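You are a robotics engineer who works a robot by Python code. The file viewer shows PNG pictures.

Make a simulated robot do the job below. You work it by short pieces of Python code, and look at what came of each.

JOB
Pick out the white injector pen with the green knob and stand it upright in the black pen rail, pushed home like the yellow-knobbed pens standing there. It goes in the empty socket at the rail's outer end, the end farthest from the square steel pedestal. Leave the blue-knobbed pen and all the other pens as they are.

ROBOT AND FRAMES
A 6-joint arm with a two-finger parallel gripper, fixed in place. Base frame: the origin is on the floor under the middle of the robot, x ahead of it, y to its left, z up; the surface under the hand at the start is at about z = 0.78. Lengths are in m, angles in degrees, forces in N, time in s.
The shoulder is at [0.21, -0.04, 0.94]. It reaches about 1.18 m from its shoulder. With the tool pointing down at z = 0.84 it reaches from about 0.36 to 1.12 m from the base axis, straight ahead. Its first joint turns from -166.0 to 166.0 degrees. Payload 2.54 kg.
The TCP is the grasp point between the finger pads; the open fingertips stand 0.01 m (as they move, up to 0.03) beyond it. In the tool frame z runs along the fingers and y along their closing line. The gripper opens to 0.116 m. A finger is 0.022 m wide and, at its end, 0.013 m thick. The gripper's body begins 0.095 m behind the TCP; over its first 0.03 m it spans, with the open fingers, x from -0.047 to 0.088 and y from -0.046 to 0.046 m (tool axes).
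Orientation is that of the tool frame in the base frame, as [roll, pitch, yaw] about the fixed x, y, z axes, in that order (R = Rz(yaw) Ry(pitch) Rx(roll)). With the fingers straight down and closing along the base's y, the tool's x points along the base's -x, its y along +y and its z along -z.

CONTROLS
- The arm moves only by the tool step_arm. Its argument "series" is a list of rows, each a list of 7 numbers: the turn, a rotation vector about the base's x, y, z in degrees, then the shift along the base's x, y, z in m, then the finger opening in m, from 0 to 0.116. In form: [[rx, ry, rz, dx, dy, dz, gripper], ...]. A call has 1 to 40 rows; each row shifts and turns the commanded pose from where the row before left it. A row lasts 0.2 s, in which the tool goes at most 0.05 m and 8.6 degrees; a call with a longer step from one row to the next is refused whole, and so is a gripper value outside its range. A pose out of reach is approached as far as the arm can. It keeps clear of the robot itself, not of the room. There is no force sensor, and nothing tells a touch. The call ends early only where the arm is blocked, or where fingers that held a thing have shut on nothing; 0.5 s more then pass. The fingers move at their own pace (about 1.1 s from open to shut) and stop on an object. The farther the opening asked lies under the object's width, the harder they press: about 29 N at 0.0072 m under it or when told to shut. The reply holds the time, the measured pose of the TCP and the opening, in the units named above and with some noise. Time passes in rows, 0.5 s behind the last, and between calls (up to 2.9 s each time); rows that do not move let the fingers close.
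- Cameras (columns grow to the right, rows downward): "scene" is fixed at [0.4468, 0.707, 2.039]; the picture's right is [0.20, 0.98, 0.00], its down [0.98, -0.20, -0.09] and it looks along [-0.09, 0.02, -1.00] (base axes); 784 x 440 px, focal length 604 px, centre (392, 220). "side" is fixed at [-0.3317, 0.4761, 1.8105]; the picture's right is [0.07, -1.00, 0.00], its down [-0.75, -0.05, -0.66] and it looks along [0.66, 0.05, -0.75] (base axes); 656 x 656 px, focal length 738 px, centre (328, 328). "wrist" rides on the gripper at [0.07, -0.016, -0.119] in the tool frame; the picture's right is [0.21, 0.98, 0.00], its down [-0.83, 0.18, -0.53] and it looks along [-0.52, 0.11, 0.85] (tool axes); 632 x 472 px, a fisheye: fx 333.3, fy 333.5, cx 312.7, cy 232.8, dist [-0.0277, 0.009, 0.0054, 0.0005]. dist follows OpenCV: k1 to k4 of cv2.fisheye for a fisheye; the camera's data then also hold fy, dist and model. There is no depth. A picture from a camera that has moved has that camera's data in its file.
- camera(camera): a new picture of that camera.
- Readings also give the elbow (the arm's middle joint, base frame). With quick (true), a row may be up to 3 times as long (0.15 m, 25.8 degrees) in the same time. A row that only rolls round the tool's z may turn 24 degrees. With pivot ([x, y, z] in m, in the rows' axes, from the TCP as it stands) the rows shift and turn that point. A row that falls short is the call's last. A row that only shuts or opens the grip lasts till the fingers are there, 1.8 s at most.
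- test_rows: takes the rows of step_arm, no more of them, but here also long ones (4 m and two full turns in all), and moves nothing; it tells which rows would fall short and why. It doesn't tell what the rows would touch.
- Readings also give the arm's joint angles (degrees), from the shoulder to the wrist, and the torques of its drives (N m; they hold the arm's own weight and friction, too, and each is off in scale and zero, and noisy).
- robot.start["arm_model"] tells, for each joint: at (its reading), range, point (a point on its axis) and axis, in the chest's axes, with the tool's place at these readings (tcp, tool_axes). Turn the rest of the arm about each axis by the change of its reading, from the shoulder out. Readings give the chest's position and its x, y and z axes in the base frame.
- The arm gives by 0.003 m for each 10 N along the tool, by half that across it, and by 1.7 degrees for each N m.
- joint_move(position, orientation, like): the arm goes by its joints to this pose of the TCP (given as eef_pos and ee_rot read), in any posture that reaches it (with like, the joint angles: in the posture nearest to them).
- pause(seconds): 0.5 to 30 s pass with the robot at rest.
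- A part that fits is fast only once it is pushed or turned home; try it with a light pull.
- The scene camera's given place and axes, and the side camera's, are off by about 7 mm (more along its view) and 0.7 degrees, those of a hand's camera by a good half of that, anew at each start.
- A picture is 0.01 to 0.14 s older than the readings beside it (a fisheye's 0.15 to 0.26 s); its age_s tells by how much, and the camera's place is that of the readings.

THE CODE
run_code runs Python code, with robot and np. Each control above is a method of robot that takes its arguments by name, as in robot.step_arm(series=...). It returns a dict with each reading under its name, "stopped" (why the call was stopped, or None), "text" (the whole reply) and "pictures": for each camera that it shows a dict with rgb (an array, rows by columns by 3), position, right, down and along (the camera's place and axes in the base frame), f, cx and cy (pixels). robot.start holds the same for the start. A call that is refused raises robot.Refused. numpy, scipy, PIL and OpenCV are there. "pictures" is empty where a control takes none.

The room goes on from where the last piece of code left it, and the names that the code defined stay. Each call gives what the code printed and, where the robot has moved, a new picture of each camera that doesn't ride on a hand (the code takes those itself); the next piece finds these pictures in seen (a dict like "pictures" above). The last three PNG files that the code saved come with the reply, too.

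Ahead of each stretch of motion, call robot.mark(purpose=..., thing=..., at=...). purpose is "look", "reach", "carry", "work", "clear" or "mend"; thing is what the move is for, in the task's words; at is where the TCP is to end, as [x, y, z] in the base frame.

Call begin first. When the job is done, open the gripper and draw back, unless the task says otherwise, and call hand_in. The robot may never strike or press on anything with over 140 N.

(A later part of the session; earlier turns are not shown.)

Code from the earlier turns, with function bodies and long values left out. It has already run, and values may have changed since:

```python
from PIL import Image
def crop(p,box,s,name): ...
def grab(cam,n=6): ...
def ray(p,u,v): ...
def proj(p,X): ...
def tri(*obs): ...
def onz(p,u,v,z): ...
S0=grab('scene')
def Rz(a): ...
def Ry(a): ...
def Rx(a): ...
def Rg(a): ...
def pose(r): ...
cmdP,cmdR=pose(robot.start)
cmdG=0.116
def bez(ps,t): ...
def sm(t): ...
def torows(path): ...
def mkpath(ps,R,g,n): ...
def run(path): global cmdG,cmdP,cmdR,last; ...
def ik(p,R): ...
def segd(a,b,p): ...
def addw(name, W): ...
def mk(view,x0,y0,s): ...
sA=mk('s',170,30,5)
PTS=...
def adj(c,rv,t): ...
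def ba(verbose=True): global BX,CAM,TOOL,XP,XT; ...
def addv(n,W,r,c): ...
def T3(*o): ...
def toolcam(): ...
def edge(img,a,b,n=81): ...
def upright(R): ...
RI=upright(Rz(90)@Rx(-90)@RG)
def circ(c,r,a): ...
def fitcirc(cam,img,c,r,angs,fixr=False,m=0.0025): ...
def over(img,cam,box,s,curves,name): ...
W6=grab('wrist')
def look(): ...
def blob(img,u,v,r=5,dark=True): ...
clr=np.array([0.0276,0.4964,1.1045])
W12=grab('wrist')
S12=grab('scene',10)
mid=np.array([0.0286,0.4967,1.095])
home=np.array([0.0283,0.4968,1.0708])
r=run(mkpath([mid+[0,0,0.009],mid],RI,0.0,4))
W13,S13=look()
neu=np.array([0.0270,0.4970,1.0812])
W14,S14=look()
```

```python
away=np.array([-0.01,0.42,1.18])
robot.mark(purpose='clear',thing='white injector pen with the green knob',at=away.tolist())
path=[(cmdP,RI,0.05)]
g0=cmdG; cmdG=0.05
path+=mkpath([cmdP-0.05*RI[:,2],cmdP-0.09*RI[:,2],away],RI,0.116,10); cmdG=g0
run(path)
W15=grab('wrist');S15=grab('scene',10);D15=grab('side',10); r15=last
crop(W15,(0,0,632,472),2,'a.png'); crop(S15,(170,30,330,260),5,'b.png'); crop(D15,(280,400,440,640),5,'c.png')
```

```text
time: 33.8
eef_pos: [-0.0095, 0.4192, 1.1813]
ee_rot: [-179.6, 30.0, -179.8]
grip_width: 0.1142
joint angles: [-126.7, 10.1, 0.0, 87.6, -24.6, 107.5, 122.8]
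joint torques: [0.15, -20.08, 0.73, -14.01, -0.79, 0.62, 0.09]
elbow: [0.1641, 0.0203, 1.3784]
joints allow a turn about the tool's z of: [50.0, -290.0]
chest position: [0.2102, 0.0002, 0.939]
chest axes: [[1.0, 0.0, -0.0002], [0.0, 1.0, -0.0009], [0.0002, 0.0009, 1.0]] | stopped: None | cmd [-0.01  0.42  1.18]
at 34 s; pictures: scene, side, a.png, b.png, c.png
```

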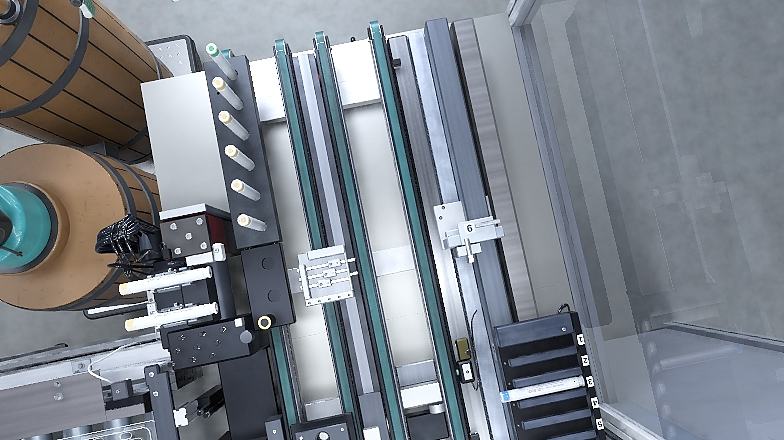

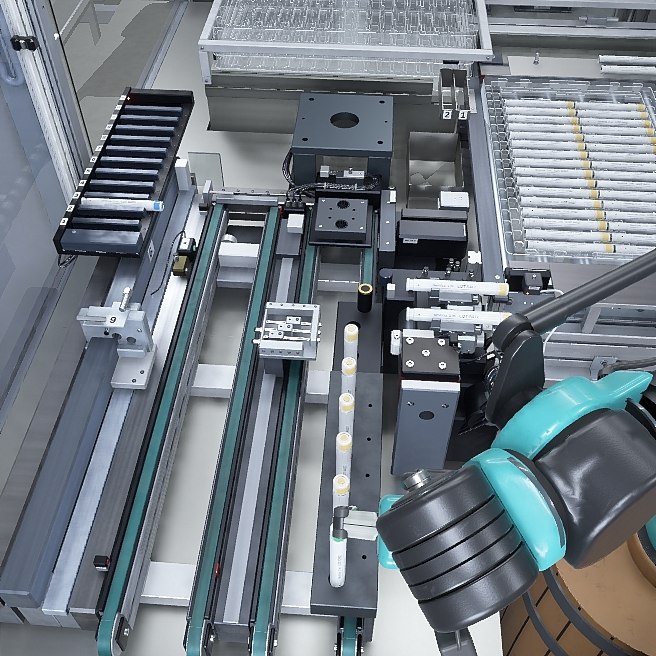

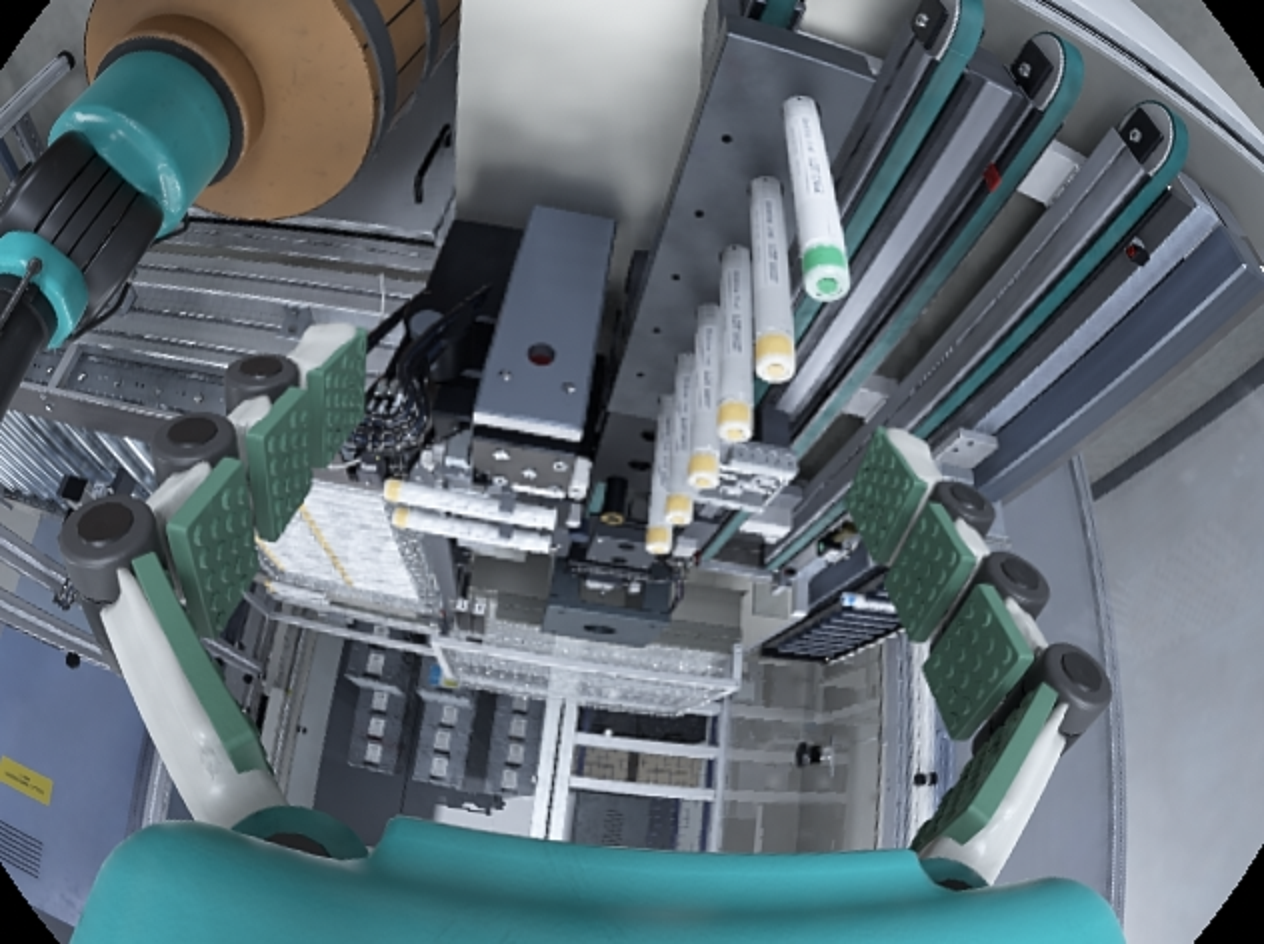

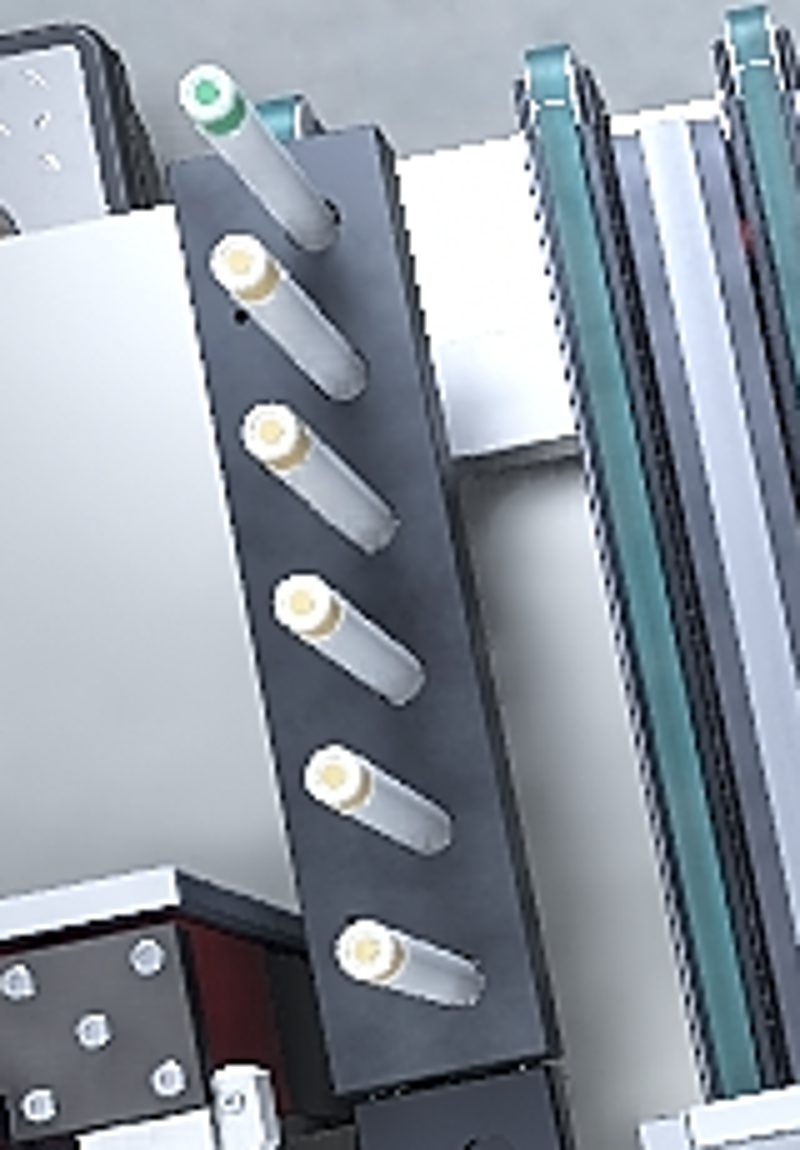

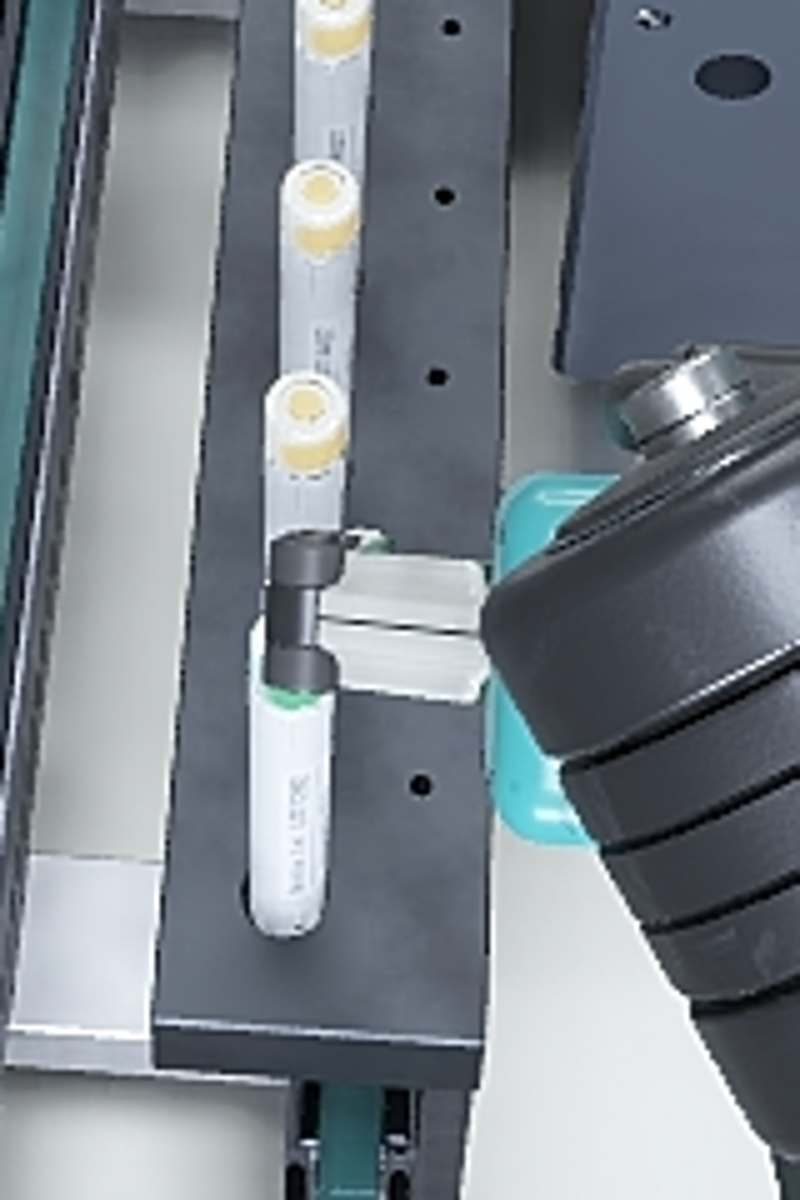

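```python
addv('wf',W15,r15,away); wf=mk('wf',0,0,2)
for k,xy in dict(h1=(726,139),h2=(699,214),h3=(676,277)).items(): PTS[k].append(('wf',*blob(W15,*wf(*xy)[1:],4)))
for k,xy in dict(p1=(776,369.5),p2=(737,433),bigh=(541,354)).items(): PTS[k].append(wf(*xy))
ba(False)
print('green',T3(sA(205,93),wf(828,285)),'yellow',XP['p1'],XP['p2'],'socket',XP['sock'])
a=S0['rgb'].astype(float);b=S15['rgb'].astype(float)
Image.fromarray(np.clip(abs(a-b)*3,0,255).astype(np.uint8)).save('a.png')
crop(W15,(345,35,440,230),6,'b.png')
```

```text
wf [-0.0003 -0.0012  0.0003] [ 0.0005 -0.0008  0.0013]
cost 62.412298116364326
[[ 0.001  -0.0089 -0.0015  0.0021  0.008  -0.0007]
 [ 0.0021 -0.008   0.0006 -0.0027  0.0037 -0.0062]
 [-0.0054  0.0007  0.0029 -0.0021  0.0016  0.0017]
 [ 0.0006  0.0003 -0.0007  0.0003  0.0003  0.    ]
 [-0.0006 -0.0003 -0.0009  0.0001  0.0002 -0.0011]
 [ 0.0006 -0.0004  0.0002  0.0005 -0.0004  0.0006]
 [ 0.0009 -0.0004  0.0004 -0.0008  0.0001  0.0011]
 [-0.0012  0.0005 -0.0002 -0.      0.0004 -0.0006]
 [ 0.0001  0.0005 -0.0002 -0.0003 -0.     -0.0002]
 [-0.0002 -0.0001 -0.      0.0001 -0.0002  0.0001]
 [-0.0003  0.     -0.0001 -0.0001 -0.0003 -0.    ]
 [-0.0001  0.0004  0.0002 -0.0004 -0.0001 -0.0003]
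 [ 0.0006 -0.0008 -0.0001  0.0005 -0.      0.0005]]
green (array([0.0371, 0.4965, 1.067 ]), [0.0002, 0.0002]) yellow [0.0954 0.4973 1.0666] [0.1532 0.4974 1.0672] socket [0.0377 0.4972 0.935 ]
at 34 s; pictures: a.png, b.png
```

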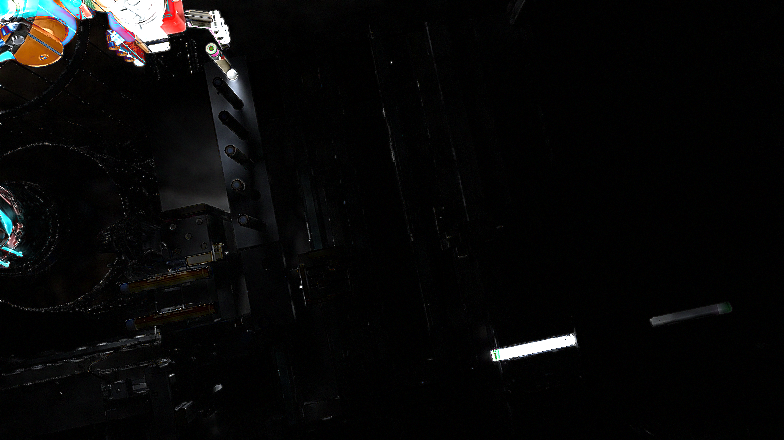

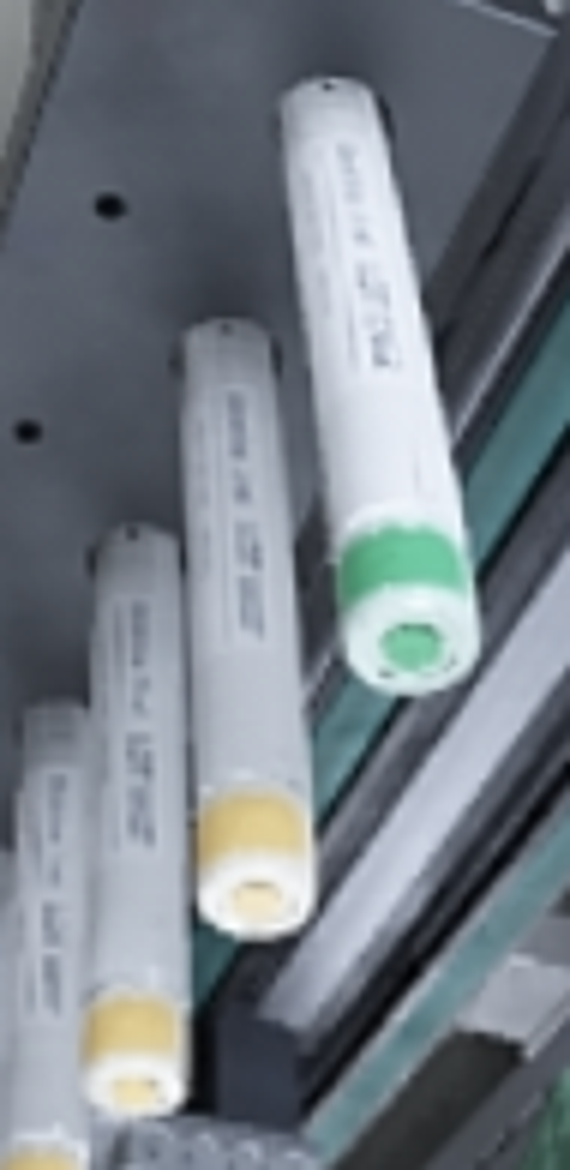

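Request:
hand_in()

```text
Handed in.
```

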